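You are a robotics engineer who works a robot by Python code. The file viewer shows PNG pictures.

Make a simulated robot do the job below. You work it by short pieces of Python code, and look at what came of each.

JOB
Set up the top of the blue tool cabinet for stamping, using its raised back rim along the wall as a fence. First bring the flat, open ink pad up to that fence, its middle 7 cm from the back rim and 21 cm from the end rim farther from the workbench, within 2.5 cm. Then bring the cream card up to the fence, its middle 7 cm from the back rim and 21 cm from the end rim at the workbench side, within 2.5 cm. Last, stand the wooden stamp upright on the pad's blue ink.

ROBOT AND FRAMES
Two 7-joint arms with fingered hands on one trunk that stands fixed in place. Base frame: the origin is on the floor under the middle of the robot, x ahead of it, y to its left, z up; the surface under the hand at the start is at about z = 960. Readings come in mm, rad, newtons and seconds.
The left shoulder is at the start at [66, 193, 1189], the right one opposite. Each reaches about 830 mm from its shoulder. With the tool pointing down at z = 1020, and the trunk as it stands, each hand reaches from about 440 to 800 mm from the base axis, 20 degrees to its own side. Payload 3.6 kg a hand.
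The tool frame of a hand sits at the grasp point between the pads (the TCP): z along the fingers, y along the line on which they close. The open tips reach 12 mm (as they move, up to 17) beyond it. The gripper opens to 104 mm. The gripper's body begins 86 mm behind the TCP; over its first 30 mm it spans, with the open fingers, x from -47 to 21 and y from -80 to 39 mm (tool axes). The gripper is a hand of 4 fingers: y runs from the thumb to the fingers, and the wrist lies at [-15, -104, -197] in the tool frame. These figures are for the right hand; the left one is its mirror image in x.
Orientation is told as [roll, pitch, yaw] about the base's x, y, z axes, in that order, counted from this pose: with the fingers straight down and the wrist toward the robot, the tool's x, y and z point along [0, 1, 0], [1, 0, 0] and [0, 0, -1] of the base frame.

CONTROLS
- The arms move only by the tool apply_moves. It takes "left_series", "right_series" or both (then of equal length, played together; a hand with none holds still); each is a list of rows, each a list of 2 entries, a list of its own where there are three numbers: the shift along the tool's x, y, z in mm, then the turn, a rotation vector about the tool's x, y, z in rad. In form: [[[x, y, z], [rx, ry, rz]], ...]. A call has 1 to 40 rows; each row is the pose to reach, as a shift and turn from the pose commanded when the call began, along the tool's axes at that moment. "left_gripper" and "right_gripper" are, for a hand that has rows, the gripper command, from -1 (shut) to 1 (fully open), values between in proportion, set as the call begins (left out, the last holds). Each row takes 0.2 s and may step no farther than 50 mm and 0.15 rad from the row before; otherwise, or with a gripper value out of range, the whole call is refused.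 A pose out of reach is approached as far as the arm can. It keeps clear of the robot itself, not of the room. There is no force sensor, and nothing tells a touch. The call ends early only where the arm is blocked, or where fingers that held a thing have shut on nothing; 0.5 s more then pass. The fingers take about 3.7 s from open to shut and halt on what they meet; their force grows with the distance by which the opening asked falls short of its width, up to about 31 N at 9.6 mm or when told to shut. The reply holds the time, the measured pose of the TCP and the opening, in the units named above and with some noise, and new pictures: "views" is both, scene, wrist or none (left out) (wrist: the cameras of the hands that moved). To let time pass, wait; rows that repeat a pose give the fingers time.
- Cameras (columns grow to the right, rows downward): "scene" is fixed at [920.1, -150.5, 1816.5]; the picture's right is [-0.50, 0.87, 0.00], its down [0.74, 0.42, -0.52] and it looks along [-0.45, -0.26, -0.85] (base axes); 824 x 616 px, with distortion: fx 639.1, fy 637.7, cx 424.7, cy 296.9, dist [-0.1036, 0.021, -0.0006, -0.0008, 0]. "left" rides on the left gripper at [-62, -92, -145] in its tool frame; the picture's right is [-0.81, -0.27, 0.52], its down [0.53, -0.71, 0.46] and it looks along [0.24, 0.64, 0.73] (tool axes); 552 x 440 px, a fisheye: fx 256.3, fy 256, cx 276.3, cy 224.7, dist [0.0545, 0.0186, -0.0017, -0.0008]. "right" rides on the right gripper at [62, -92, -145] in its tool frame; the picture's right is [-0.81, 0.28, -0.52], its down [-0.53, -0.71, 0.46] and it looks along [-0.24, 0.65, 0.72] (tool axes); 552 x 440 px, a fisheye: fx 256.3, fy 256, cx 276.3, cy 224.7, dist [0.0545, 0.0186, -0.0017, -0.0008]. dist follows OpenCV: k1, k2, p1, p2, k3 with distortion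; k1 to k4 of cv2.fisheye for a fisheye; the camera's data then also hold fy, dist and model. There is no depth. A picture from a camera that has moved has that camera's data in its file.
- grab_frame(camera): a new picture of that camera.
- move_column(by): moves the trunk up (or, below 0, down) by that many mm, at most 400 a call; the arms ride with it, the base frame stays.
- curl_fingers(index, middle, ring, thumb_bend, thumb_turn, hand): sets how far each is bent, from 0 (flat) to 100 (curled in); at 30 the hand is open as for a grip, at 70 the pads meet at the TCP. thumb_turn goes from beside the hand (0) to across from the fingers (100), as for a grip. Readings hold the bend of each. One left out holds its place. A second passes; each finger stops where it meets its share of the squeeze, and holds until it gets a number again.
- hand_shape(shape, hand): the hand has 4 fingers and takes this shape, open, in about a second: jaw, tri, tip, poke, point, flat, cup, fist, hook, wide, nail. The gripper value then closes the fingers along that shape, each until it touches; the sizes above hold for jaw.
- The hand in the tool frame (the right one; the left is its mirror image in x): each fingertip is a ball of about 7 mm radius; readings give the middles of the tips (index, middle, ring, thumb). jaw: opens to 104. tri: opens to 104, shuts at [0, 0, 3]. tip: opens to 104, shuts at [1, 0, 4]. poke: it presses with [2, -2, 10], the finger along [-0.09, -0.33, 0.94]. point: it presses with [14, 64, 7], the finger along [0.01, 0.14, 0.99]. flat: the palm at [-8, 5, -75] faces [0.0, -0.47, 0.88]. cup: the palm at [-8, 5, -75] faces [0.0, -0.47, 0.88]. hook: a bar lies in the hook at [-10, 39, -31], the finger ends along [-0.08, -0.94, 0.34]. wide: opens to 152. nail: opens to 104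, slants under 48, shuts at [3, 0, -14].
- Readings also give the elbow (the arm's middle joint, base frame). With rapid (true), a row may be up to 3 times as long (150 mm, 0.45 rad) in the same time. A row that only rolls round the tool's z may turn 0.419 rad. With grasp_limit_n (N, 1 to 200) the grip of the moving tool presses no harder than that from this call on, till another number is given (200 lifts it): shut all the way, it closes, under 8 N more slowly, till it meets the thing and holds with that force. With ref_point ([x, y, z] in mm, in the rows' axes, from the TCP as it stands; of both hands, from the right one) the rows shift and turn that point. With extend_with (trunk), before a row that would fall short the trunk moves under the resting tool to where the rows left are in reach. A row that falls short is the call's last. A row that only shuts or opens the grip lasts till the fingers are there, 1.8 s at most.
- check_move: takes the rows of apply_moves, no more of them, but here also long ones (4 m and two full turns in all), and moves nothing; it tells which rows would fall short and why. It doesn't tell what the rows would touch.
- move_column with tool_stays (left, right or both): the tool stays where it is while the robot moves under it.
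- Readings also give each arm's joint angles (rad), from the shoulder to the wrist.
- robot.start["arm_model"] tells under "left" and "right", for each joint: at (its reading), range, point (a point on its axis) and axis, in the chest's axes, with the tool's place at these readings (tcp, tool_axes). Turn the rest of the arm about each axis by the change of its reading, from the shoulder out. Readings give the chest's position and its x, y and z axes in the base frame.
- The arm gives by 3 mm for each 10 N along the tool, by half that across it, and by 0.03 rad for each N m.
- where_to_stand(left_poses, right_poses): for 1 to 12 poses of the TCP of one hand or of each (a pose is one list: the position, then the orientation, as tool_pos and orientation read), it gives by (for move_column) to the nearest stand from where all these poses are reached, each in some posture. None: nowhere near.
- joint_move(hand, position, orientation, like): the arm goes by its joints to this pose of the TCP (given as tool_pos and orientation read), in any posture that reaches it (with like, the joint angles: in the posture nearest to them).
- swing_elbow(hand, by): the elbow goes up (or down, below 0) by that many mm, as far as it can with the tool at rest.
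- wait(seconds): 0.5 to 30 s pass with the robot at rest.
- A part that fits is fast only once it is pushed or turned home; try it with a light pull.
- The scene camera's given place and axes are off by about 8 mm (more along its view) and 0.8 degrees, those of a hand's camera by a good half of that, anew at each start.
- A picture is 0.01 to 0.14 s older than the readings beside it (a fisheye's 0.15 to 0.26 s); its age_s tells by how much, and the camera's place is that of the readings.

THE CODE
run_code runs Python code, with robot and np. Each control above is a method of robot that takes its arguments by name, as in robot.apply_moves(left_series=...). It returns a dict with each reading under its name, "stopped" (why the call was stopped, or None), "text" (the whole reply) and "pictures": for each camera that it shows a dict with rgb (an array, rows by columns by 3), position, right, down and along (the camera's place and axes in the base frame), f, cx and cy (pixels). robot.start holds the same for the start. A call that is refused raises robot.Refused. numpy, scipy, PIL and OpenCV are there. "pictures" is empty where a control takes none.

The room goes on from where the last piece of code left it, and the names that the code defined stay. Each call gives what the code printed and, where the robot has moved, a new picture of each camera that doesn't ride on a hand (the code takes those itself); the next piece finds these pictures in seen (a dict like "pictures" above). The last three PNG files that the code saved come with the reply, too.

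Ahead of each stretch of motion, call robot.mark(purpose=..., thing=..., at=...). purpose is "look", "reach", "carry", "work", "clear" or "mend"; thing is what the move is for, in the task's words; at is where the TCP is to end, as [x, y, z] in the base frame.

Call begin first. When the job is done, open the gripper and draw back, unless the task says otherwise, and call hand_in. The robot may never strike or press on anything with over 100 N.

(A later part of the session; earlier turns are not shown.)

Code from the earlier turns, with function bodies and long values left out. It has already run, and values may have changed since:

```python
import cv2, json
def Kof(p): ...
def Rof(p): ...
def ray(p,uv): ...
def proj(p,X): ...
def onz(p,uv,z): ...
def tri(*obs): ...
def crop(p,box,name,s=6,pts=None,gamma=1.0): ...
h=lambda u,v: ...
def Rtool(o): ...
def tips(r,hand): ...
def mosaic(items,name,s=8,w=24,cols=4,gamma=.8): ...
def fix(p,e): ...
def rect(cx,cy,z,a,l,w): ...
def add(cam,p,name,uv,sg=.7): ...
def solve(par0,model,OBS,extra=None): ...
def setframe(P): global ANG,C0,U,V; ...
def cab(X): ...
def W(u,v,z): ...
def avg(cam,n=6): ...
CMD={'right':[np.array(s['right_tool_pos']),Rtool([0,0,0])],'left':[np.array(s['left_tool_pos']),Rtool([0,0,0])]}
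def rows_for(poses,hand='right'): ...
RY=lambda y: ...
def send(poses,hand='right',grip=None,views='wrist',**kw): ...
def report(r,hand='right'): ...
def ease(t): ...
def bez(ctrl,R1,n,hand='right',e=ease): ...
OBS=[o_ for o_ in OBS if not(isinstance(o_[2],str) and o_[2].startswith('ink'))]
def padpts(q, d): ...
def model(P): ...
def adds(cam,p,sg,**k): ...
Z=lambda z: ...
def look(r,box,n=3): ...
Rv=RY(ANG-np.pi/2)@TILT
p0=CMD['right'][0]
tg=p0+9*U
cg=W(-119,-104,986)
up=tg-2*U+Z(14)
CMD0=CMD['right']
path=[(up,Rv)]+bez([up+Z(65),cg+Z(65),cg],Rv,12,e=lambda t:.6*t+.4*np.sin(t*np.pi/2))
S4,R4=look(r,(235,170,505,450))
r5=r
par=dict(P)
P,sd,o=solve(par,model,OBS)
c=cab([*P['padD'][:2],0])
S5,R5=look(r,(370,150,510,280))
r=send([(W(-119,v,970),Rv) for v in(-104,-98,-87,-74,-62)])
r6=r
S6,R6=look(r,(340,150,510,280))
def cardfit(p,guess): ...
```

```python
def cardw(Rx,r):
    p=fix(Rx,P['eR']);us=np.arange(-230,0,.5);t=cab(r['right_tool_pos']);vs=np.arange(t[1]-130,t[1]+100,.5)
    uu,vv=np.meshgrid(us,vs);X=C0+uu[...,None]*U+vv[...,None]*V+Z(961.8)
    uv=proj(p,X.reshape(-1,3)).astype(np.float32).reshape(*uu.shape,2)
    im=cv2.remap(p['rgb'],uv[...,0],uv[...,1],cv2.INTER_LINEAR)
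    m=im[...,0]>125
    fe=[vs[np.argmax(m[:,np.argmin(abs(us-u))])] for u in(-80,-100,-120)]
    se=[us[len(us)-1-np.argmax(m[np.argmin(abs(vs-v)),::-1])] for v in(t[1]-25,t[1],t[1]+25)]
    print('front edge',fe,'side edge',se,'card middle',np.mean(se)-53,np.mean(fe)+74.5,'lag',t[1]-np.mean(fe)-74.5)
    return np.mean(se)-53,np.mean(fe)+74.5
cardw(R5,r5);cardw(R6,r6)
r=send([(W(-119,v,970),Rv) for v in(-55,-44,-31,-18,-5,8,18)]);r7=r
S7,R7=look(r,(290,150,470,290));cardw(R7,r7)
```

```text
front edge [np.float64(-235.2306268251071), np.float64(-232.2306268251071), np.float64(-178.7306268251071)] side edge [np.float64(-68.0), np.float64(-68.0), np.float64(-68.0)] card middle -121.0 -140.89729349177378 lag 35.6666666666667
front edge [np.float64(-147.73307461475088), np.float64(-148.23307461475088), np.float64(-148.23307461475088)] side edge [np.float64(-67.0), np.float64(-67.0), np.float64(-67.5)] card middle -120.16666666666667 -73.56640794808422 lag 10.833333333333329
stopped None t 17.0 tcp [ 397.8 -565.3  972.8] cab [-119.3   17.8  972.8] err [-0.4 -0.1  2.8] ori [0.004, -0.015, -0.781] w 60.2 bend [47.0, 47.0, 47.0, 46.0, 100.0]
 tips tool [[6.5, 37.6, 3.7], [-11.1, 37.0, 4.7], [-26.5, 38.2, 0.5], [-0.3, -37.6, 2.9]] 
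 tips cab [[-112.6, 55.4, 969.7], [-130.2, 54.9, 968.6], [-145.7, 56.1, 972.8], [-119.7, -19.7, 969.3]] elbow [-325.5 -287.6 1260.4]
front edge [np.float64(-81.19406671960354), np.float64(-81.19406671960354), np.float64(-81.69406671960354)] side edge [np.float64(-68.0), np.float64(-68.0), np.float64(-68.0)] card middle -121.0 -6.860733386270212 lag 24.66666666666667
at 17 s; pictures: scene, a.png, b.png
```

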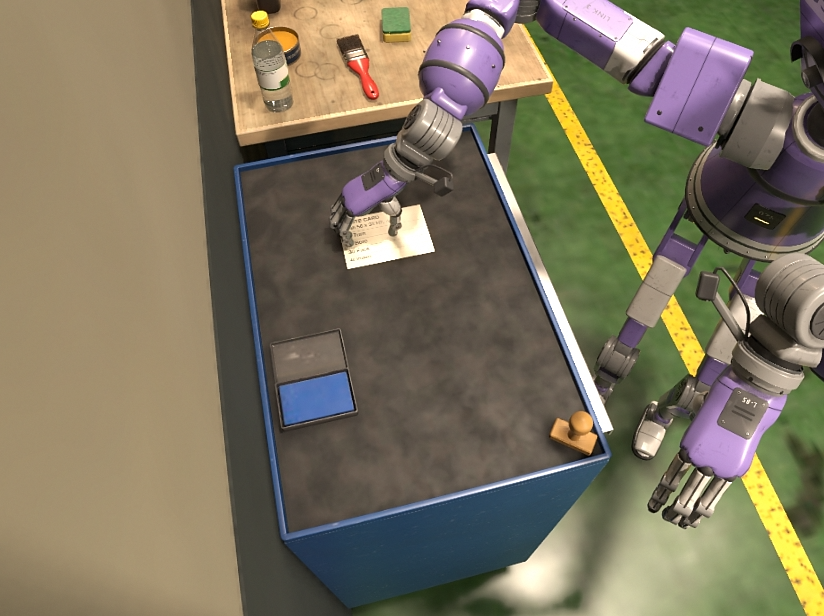

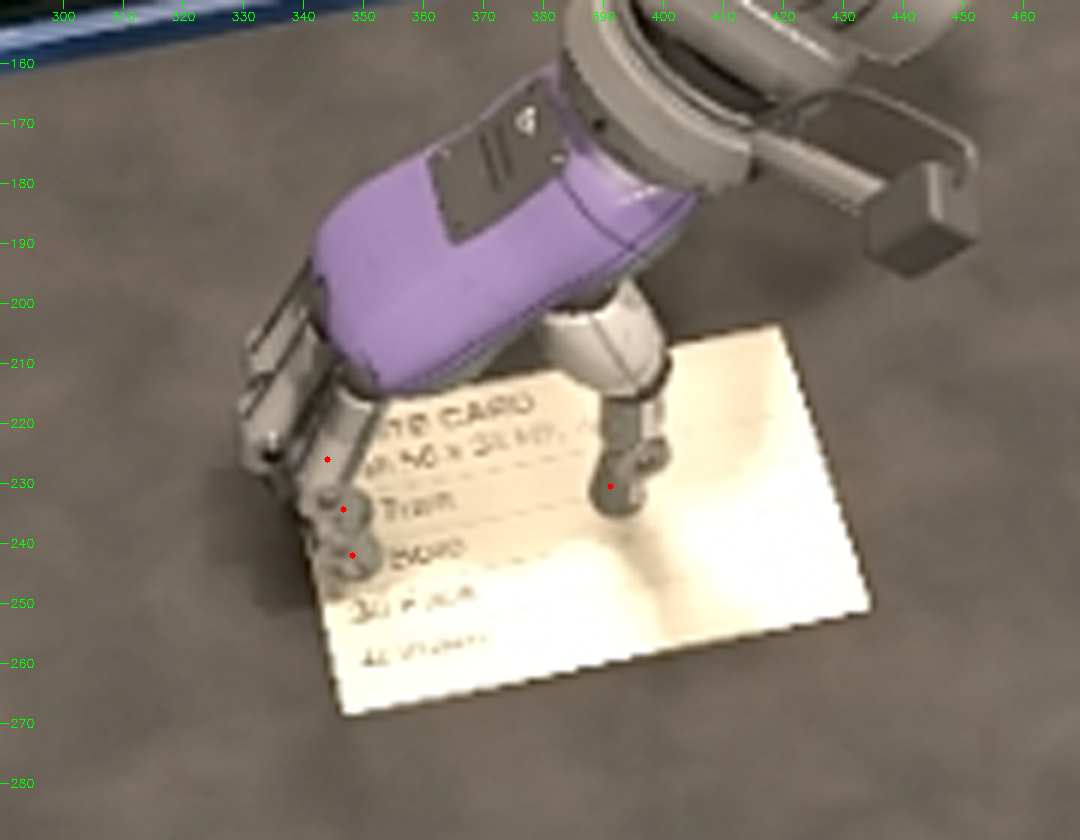

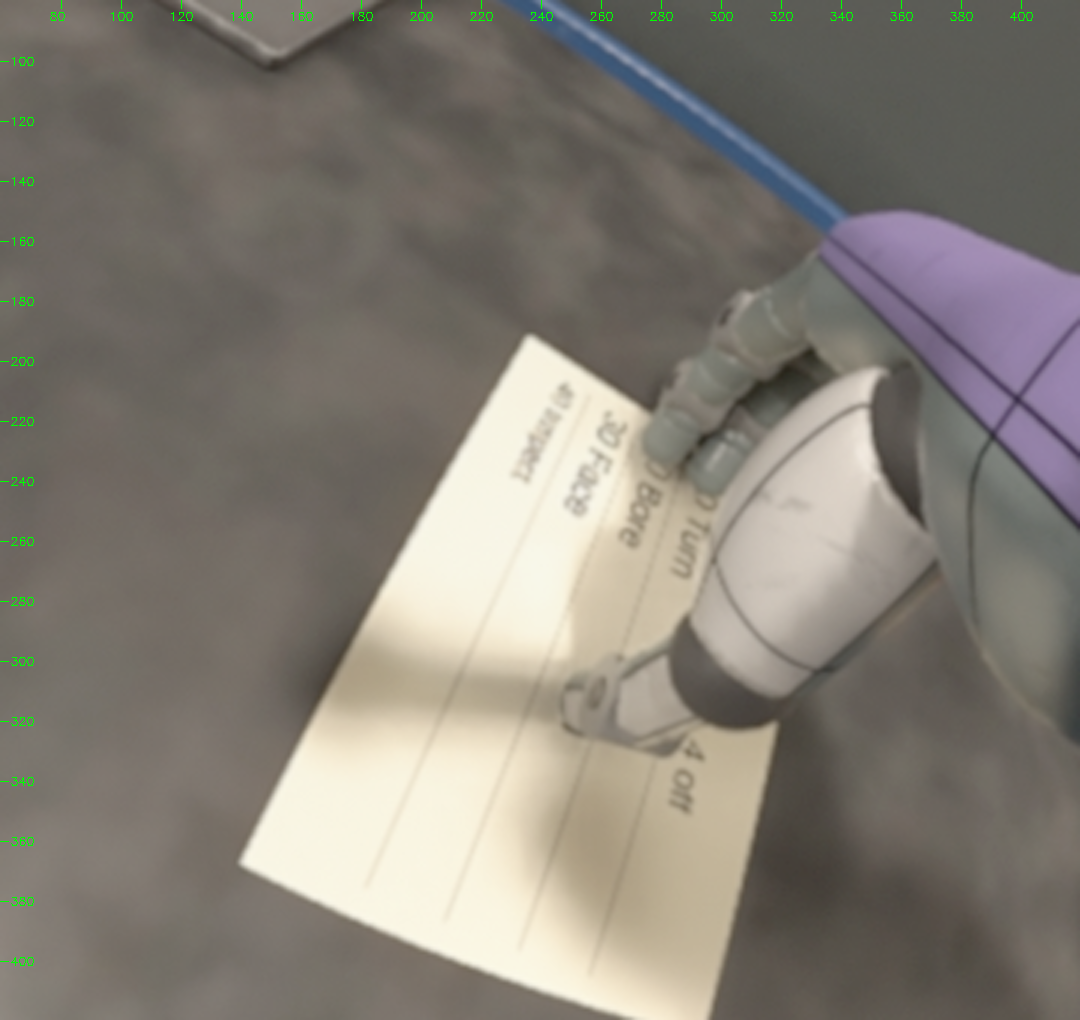

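```python
robot.mark(purpose='mend',thing='cream card',at=W(-119,-30,969.5).tolist())
r=send([(W(-119,v,z),Rv) for v,z in[(17.5,978),(6,984),(-14,985),(-28,981),(-30,974),(-30,969.5)]],views='none')
robot.mark(purpose='carry',thing='cream card',at=W(-119,150,969.5).tolist())
r=send(bez([W(-119,122,969.5)],Rv,12));r8=r
S8,R8=look(r,(230,150,410,300));cardw(R8,r8)
```

```text
stopped None t 18.6 tcp [ 363.7 -531.2  972.8] cab [-119.3  -30.4  972.8] err [-0.5  0.1  3.3] ori [0.003, -0.022, -0.783] w 60.7 bend [47.0, 47.0, 47.0, 46.0, 100.0]
 tips tool [[6.5, 37.6, 3.7], [-11.1, 37.0, 4.7], [-26.5, 38.2, 0.5], [0.0, -38.4, 2.7]] 
 tips cab [[-112.7, 7.2, 969.9], [-130.3, 6.7, 968.9], [-145.7, 7.8, 973.1], [-119.3, -68.8, 969.3]] elbow [-335.1 -311.7 1286.1]
stopped None t 21.4 tcp [ 470.9 -637.4  972.6] cab [-118.7  120.5  972.6] err [-0.8  1.3  3.1] ori [0.004, -0.015, -0.783] w 57.6 bend [47.0, 47.0, 47.0, 49.0, 100.0]
 tips tool [[6.5, 37.6, 3.7], [-11.1, 37.0, 4.7], [-26.5, 38.2, 0.5], [-0.7, -36.5, 2.2]] 
 tips cab [[-112.1, 158.1, 969.5], [-129.7, 157.6, 968.4], [-145.1, 158.7, 972.6], [-119.4, 84.0, 969.8]] elbow [-283.1 -234.  1177. ]
front edge [np.float64(59.478222738663135), np.float64(59.478222738663135), np.float64(58.978222738663135)] side edge [np.float64(-66.5), np.float64(-66.5), np.float64(-67.0)] card middle -119.66666666666667 133.81155607199648 lag -13.333333333333336
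at 21 s; pictures: scene, a.png, b.png
```

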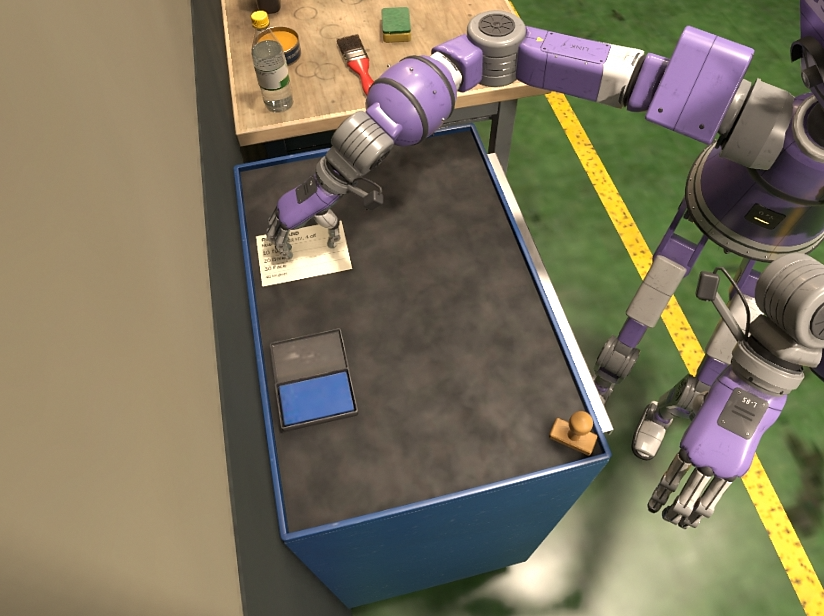

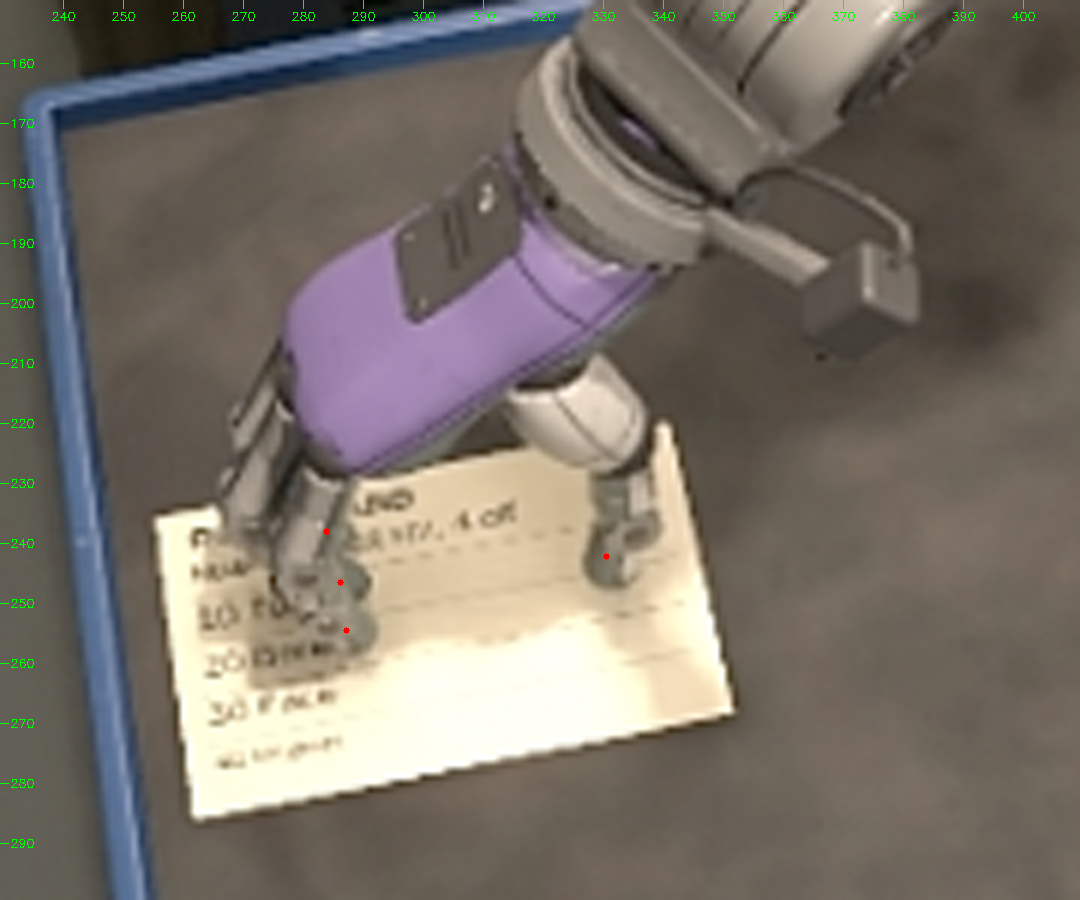

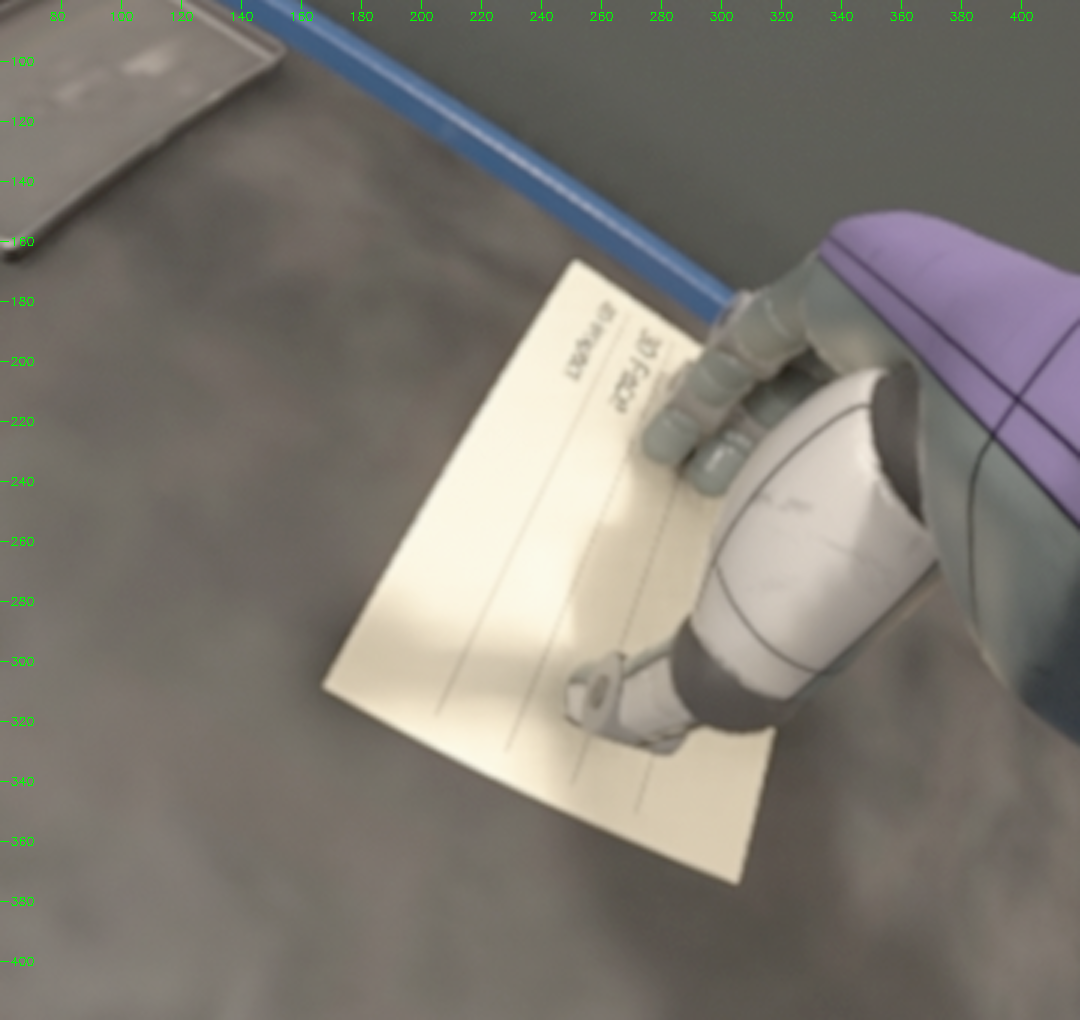

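```python
robot.mark(purpose='carry',thing='cream card',at=W(-119,134.5,969.5).tolist())
r=send([(W(-119,v,969.5),Rv) for v in(127,131.5,134.5)]);r9=r
S9,R9=look(r,(230,150,410,300));cardw(R9,r9)
K=P['knob'];print(K)
YP=np.radians(82);Rp_=RY(YP)
gs=np.array([K[0],K[1],0])+Rp_@np.array([2.3,0,0])
def stamp_path():
    up=W(-119,133.5,982);c0=CMD['right'];CMD['right']=[up,Rv]
    p=[(up,Rv)]+bez([W(-119,125,1075),gs+Z(1100)+np.array([0,-70,0]),gs+Z(1066)],Rp_,19);CMD['right']=c0
    return p
pa=stamp_path()
print(robot.check_move(right_series=rows_for(pa+[(gs+Z(1030),Rp_),(gs+Z(1065),Rp_),(W(230,0,1075),RY(.2)),(W(154,152,1070),RY(YP-2.424)),(W(154,152,1042),RY(YP-2.424))]))['text'])
```

```text
stopped None t 22.3 tcp [ 480.3 -646.1  971.4] cab [-118.2  133.3  971.4] err [-0.3  1.5  1.9] ori [0.004, -0.017, -0.784] w 59.4 bend [47.0, 47.0, 47.0, 47.0, 100.0]
 tips tool [[6.5, 37.6, 3.7], [-11.1, 37.0, 4.7], [-26.5, 38.2, 0.5], [0.3, -37.0, 3.2]] 
 tips cab [[-111.6, 170.9, 968.4], [-129.2, 170.4, 967.3], [-144.6, 171.5, 971.4], [-117.9, 96.3, 967.6]] elbow [-272.  -225.1 1166.9]
front edge [np.float64(65.27713437546271), np.float64(65.27713437546271), np.float64(65.27713437546271)] side edge [np.float64(-65.0), np.float64(-65.0), np.float64(-65.5)] card middle -118.16666666666667 139.7771343754627 lag -6.5
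[ 548.9 -126.4 1027. ]
every row is in reach
right fingertips at the last pose, as now bent (base frame): [[711.0, -494.0, 1038.0], [697.0, -504.0, 1038.0], [684.0, -513.0, 1042.0], [666.0, -436.0, 1039.0]]
at 22 s; pictures: scene, a.png, b.png
```

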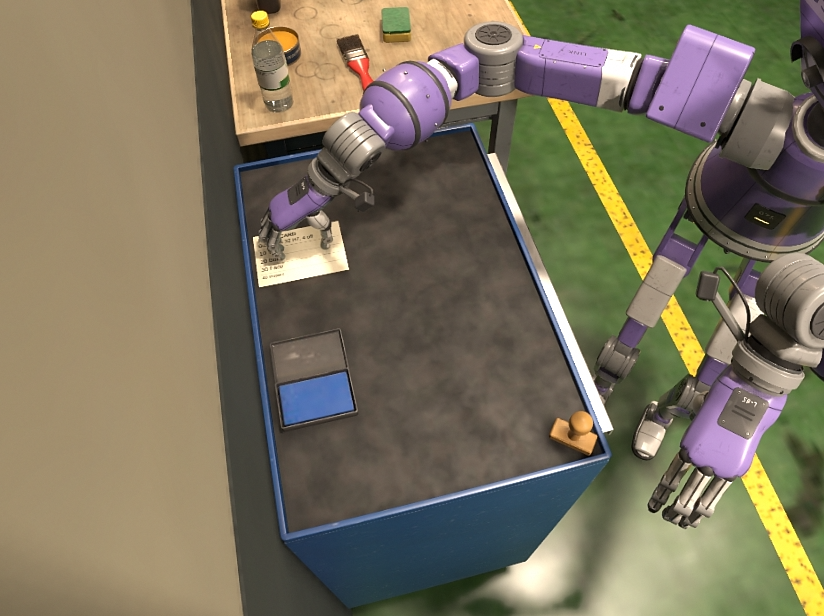

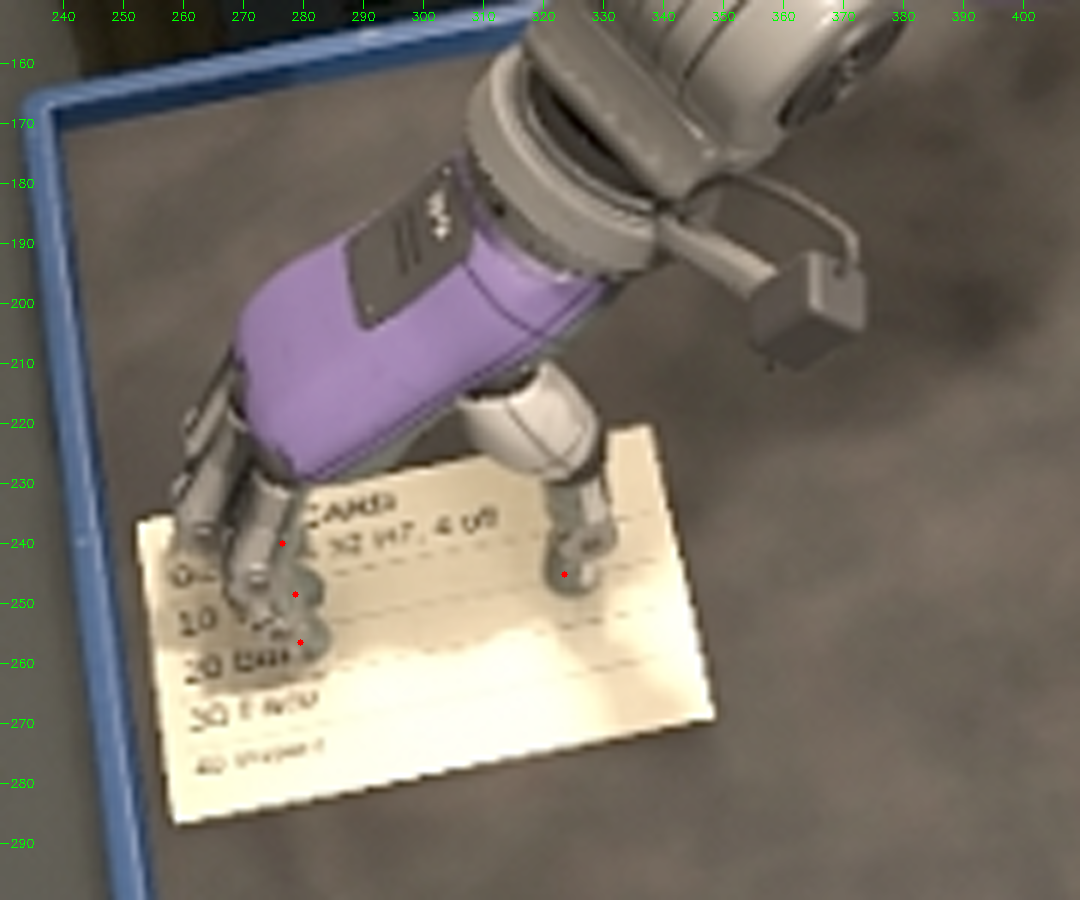

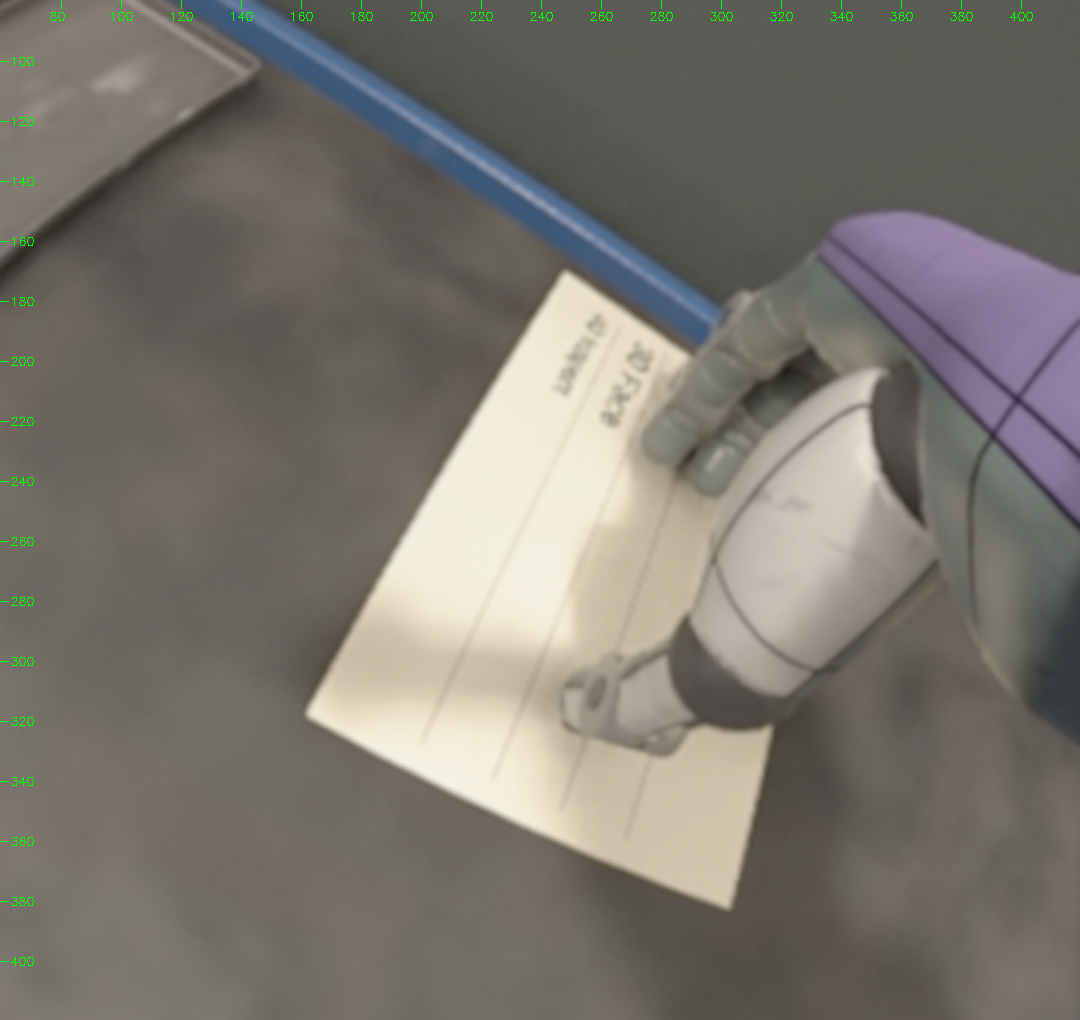

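```python
robot.mark(purpose='carry',thing='cream card',at=W(-119.5,146.5,969.5).tolist())
r=send([(W(-119.5,v,969.5),Rv) for v in(141,146.5)]);r10=r
cu,cv_=cardw(avg('right',2),r)
assert cv_>141
up=W(-119.5,146,982);c0=CMD['right'];CMD['right']=[up,Rv]
pa=[(up,Rv)]+bez([W(-119,135,1075),gs+Z(1100)+np.array([0,-70,0]),gs+Z(1066)],Rp_,19);CMD['right']=c0
print([round(float(np.linalg.norm(a[0]-b[0]))) for a,b in zip(pa[:-1],pa[1:])])
robot.mark(purpose='reach',thing='wooden stamp',at=(gs+Z(1066)).tolist())
r=send(pa);r11=r
S11,R11=look(r,(490,320,680,490))
```

```text
stopped None t 23.1 tcp [ 487.7 -656.   972.5] cab [-119.9  145.5  972.5] err [-1.   0.4  3. ] ori [0.006, -0.017, -0.784] w 60.4 bend [47.0, 47.0, 47.0, 47.0, 100.0]
 tips tool [[6.5, 37.6, 3.7], [-11.1, 37.0, 4.7], [-26.5, 38.2, 0.5], [0.0, -38.5, 3.1]] 
 tips cab [[-113.4, 183.2, 969.5], [-131.0, 182.6, 968.4], [-146.4, 183.7, 972.5], [-120.0, 107.1, 968.7]] elbow [-261.2 -220.7 1156.1]
front edge [np.float64(71.00907629372128), np.float64(71.00907629372128), np.float64(71.00907629372128)] side edge [np.float64(-65.0), np.float64(-65.5), np.float64(-65.5)] card middle -118.33333333333333 145.50907629372128 lag 0.0
[9, 11, 15, 21, 27, 33, 39, 44, 47, 49, 49, 46, 42, 37, 31, 24, 18, 12, 8]
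stopped None t 27.6 tcp [ 546.6 -126.1 1065.3] cab [ 296.6 -187.3 1065.3] err [ 0.   0.  -0.7] ori [-0.001, 0.001, 1.434] w 59.7 bend [47.0, 47.0, 47.0, 47.0, 100.0]
 tips tool [[6.5, 37.6, 3.7], [-11.1, 37.0, 4.7], [-26.5, 38.2, 0.5], [0.2, -37.9, 2.4]] 
 tips cab [[322.6, -215.2, 1061.6], [332.8, -200.8, 1060.6], [343.0, -189.2, 1064.8], [266.3, -164.6, 1062.9]] elbow [ -20.1 -183.3 1120. ]
at 28 s; pictures: scene, a.png, b.png
```

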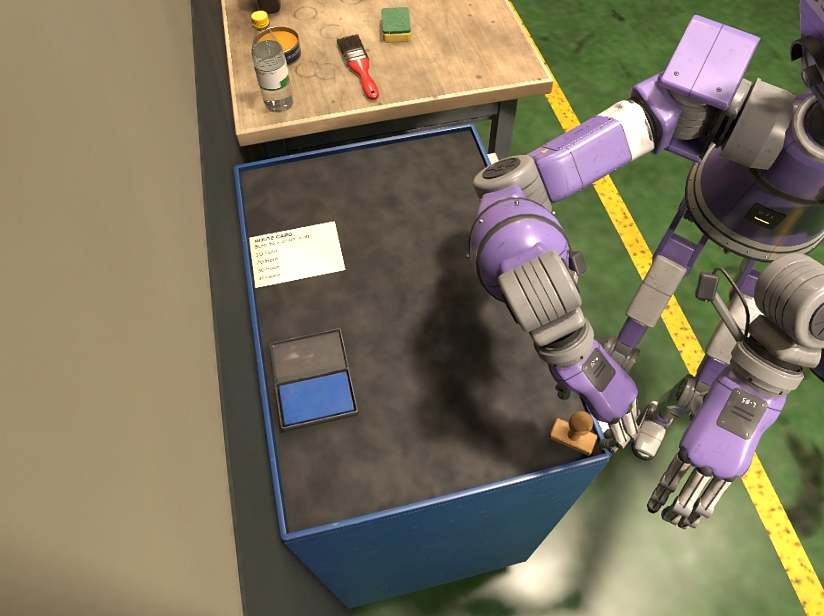

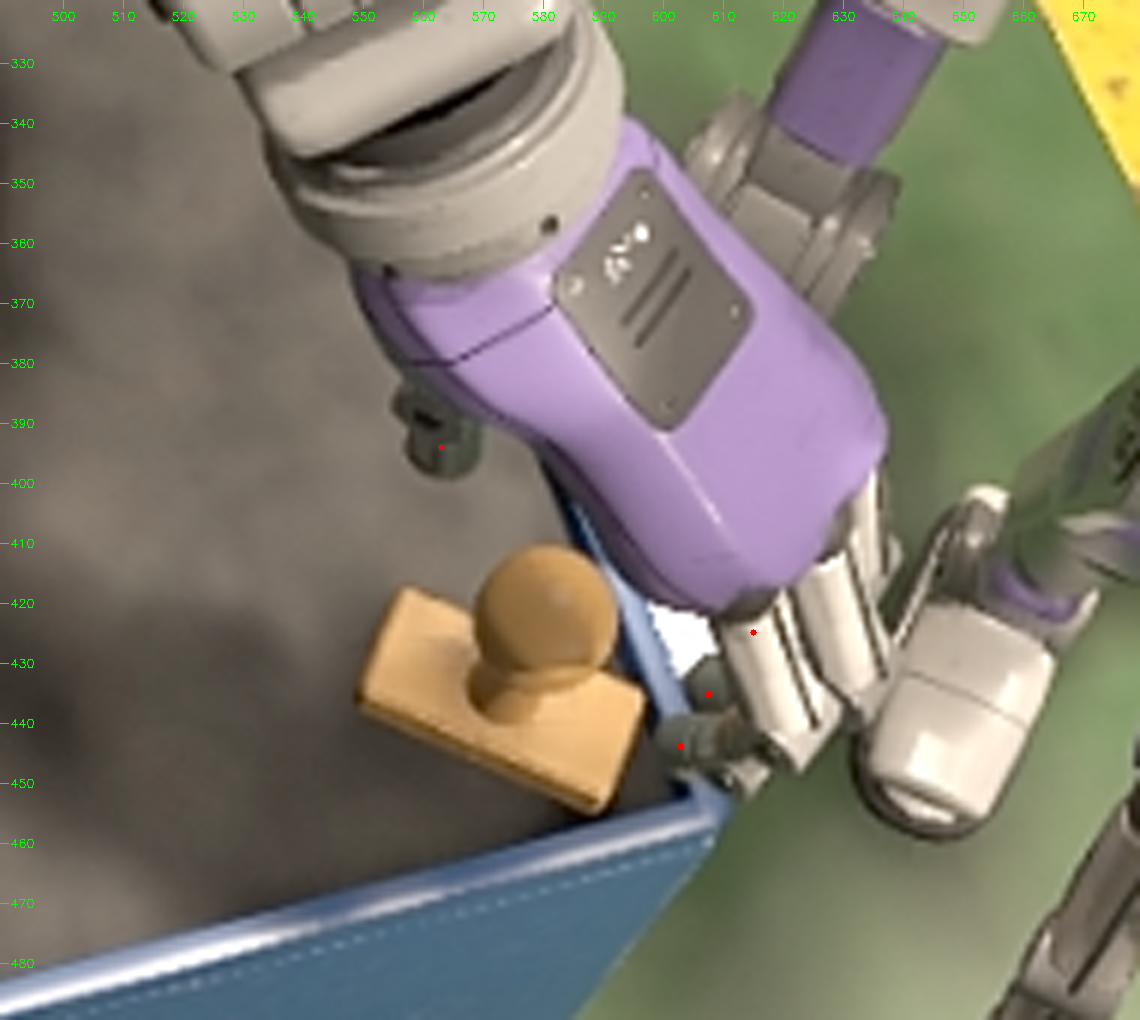

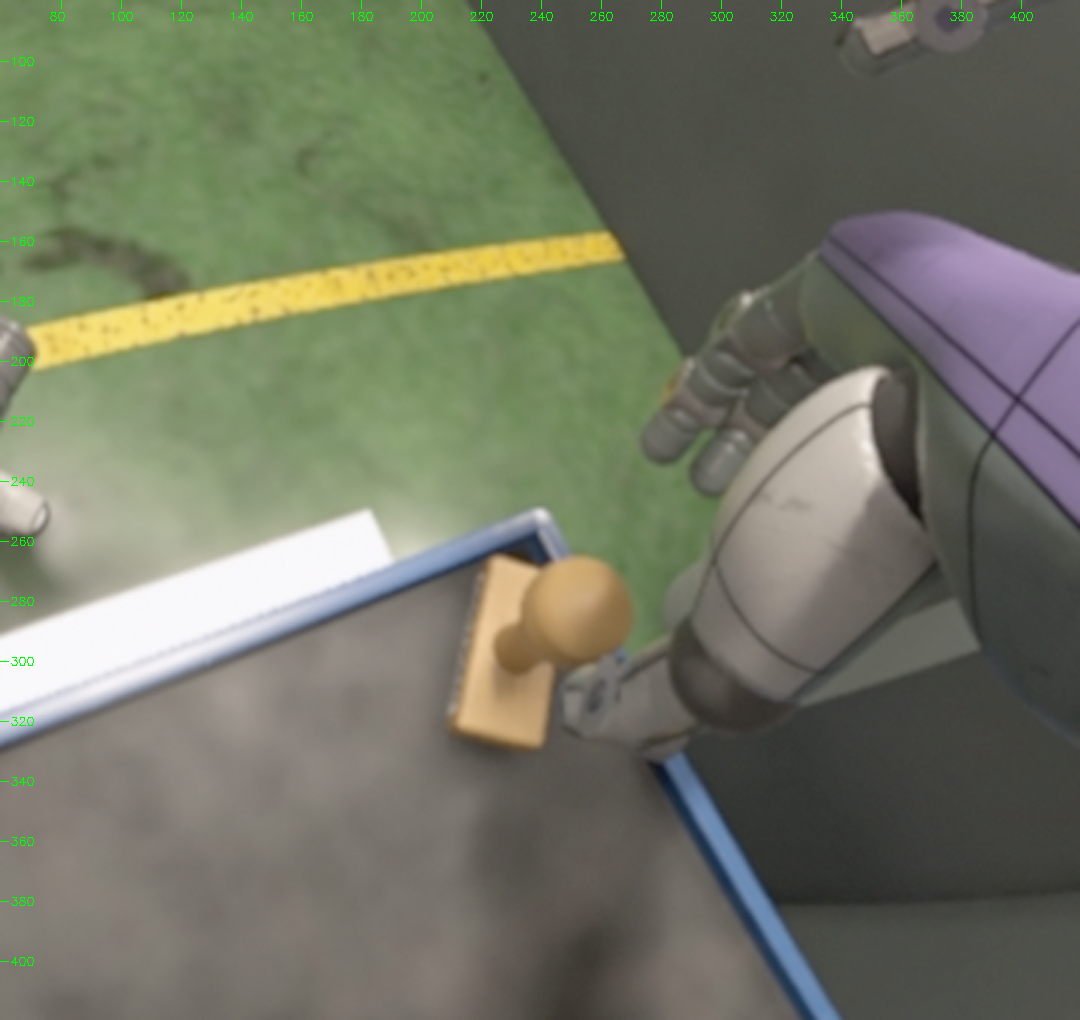

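```python
print('pred',proj(fix(R11,P['eR']),[P['knob'],model(P)['rim0']]))
adds('eR',R11,1.,knob=(251.7,283.3),rim0=(239.7,251))
T=tips(r11,'right');add('eS',S11,T[3],(563.2,394),1.2)
P,sd,o=solve(P,model,OBS);setframe(P)
print(P['knob'],sd['knob'],o.fun[-24:-18])
R11f=fix(R11,P['eR']);Sf=fix(S11,P['eS'])
print('dia',np.arccos(ray(R11f,(233,283.3))@ray(R11f,(270.5,283.3)))*np.linalg.norm(P['knob']-R11f['position']))
print(tri((Sf,(580.4,422.3)),(R11f,(251.7,283.3))))
print(tri((Sf,(557,417)),(R11f,(210,323))),tri((Sf,(549.5,435)),(R11f,(240,329))),tri((Sf,(597,435)),(R11f,(224,264.5))))
crop(S11,(225,155,375,305),'a.png',7,gamma=.9)
```

```text
pred [[255.3 280.9]
 [240.8 251.2]]
[ 548.2 -127.4 1024.6] [0.7 0.7 1.4] [ 1.  -0.9 -0.1  0.4  0.1  0.1]
dia 31.783975099819823
(array([ 547.7, -127.6, 1023.8]), [0.5, 0.5])
(array([ 534.8, -159.3,  974.5]), [1.6, 1.6]) (array([ 565.1, -156.5,  976.3]), [1.1, 1.1]) (array([531.3, -98.2, 976.5]), [0.8, 0.8])
at 28 s; pictures: a.png
```

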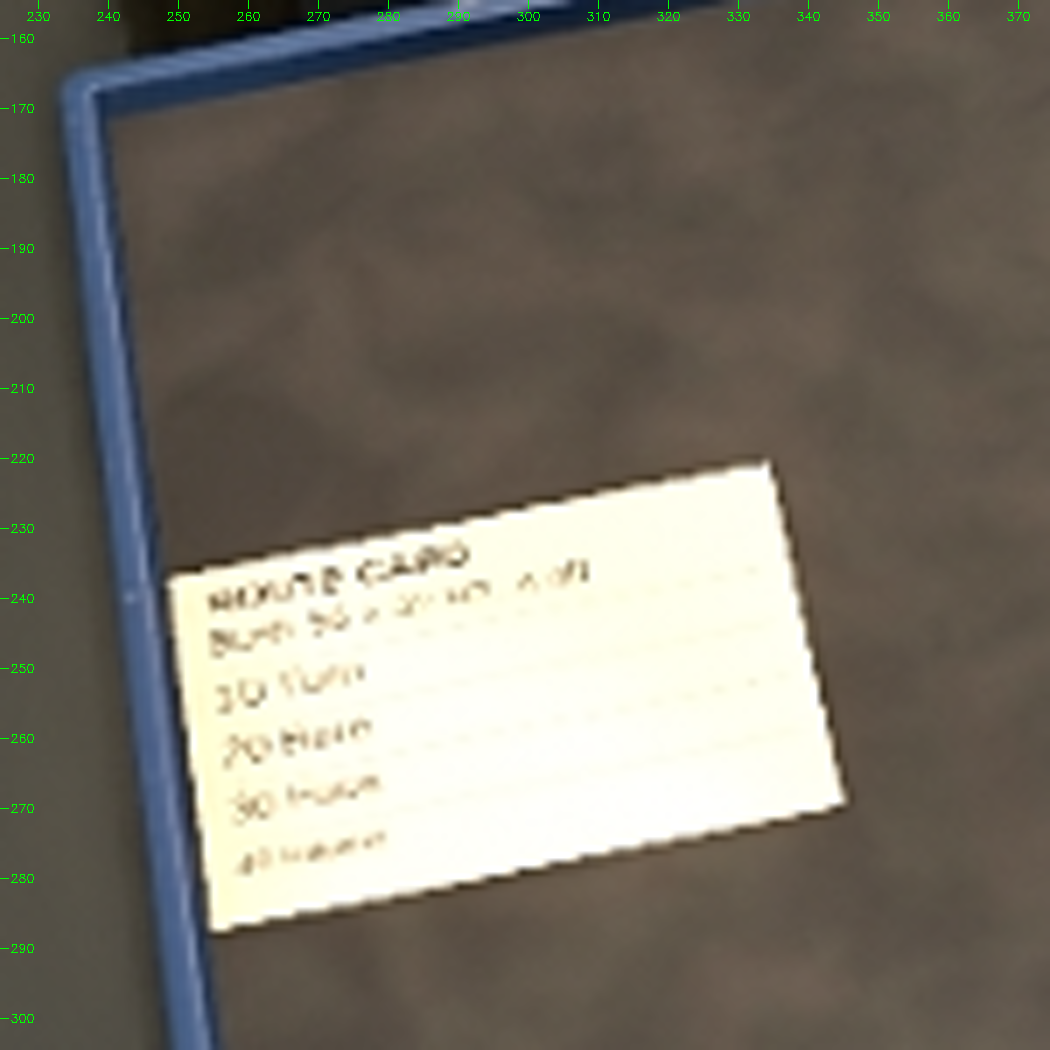

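```python
cc=np.array([cab(onz(Sf,uv,961.8)) for uv in[(248.2,237),(334.5,220.3),(345.5,269.3),(254.5,287.8)]]);cn=cab(onz(Sf,(239.7,171.8),961.3))
print('card middle',cc.mean(0),'inner corner',cn,'dist',cc.mean(0)-cn)
K=np.array([548,-127.5,0]);gs=K+Rp_@np.array([2.0,-.8,0])
robot.mark(purpose='reach',thing='wooden stamp',at=(gs+Z(1027)).tolist())
r=send([(gs+Z(z),Rp_) for z in(1056,1043,1032,1027)],grip=-0.08,views='none')
r=send([(gs+Z(1027),Rp_)],grip=-1,grasp_limit_n=10);r12=r
S12,R12=look(r,(490,340,660,490))
```

```text
card middle [-117.4  144.3  961.8] inner corner [-326.6  219.9  961.3] dist [209.2 -75.5   0.5]
stopped None t 28.8 tcp [ 545.1 -127.7 1027.1] cab [ 295.4 -187.4 1027.1] err [-0.8  0.3  0.1] ori [0.0, 0.0, 1.432] w 48.0 bend [52.0, 52.0, 51.0, 51.0, 100.0]
 tips tool [[5.9, 31.1, 4.1], [-11.1, 30.7, 3.9], [-27.6, 31.9, 0.3], [0.0, -32.9, 3.1]] 
 tips cab [[316.7, -210.8, 1023.0], [326.6, -197.0, 1023.2], [337.4, -184.5, 1026.8], [269.1, -167.6, 1024.0]] elbow [ -32.9 -187.  1105.4]
stopped None t 30.5 tcp [ 545.  -127.7 1027. ] cab [ 295.3 -187.5 1027. ] err [-0.9  0.3  0. ] ori [0.0, 0.0, 1.432] w 25.3 bend [63.0, 61.0, 66.0, 59.0, 100.0]
 tips tool [[5.1, 17.8, 3.2], [-11.1, 18.2, 4.2], [-27.0, 13.1, 0.1], [0.4, -20.8, 1.1]] 
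 tips cab [[306.4, -202.2, 1023.8], [316.5, -189.5, 1022.8], [322.0, -173.8, 1026.9], [278.4, -175.3, 1025.9]] elbow [ -32.9 -187.  1105.4]
at 30 s; pictures: scene, a.png, b.png
```

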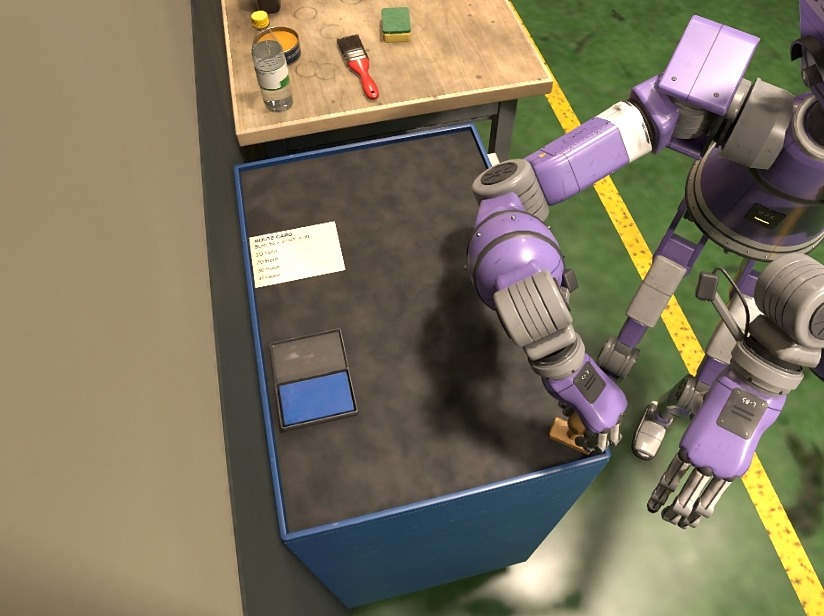

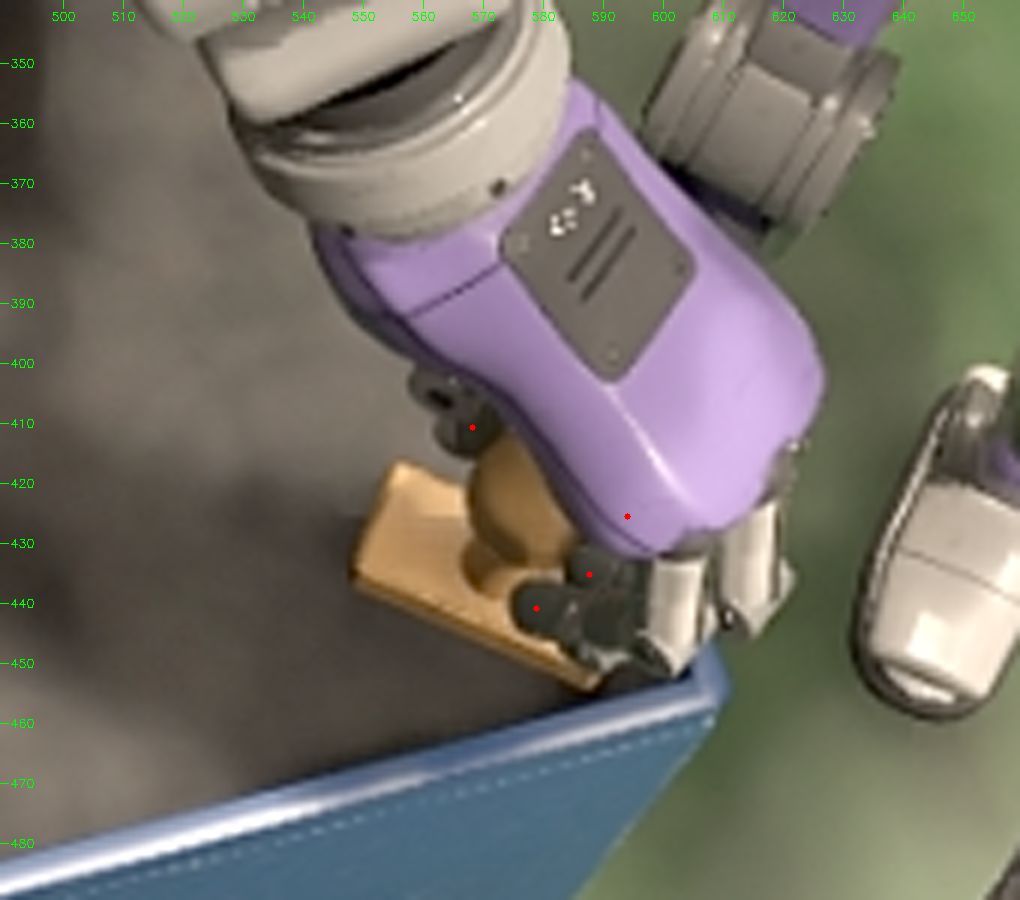

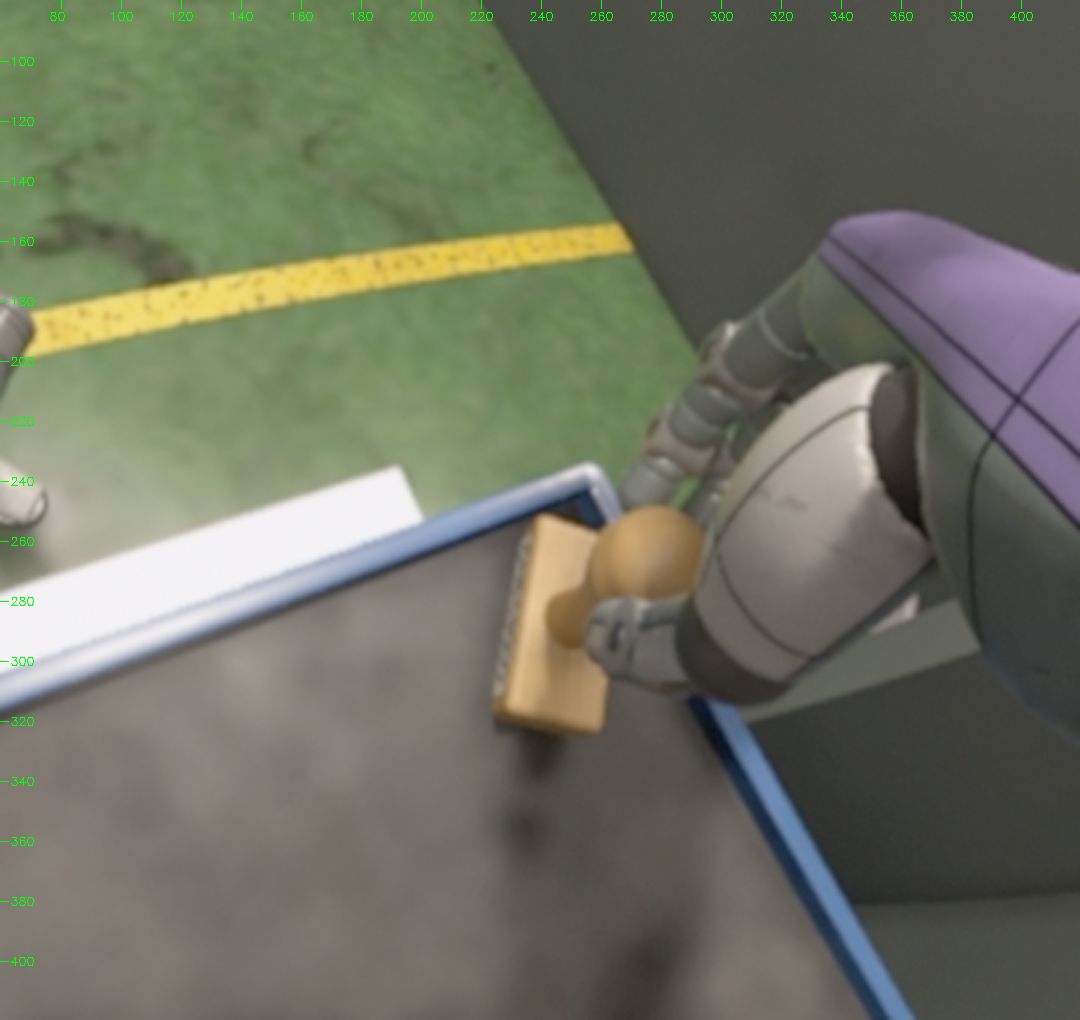

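```python
M=model(P);ink=np.mean([M['baseD%d'%i] for i in range(4)],0);print(ink,cab(ink))
robot.mark(purpose='carry',thing='wooden stamp',at=[float(ink[0]),float(ink[1]),1041.])
r=send([(gs+Z(1033),Rp_),(gs+Z(1043)+1*V-1*U,Rp_),(gs+Z(1054)+5*V-3*U,Rp_),(gs+Z(1062)+12*V-6*U,Rp_)]);r13=r
S13,R13=look(r,(490,340,660,490))
```

```text
[ 685.9 -467.4  976.7] [154.3 152.2 976.7]
stopped stopped in row 4 (right hand): the held thing left the tool; the commanded pose is now the measured one t 31.8 tcp [ 549.  -141.3 1060.8] cab [ 288.5 -175.  1060.8] err [-1.2 -0.6 -1.2] ori [0.0, -0.002, 1.432] w 9.7 bend [66.0, 68.0, 70.0, 66.0, 100.0]
 tips tool [[6.0, 12.2, 3.7], [-11.5, 10.0, 4.3], [-26.7, 4.9, 1.5], [-0.2, -12.5, 2.0]] 
 tips cab [[294.6, -187.2, 1057.1], [303.4, -171.9, 1056.5], [308.5, -156.6, 1059.3], [278.6, -167.4, 1058.8]] elbow [ -24.9 -183.6 1119.3]
at 32 s; pictures: scene, a.png, b.png
```

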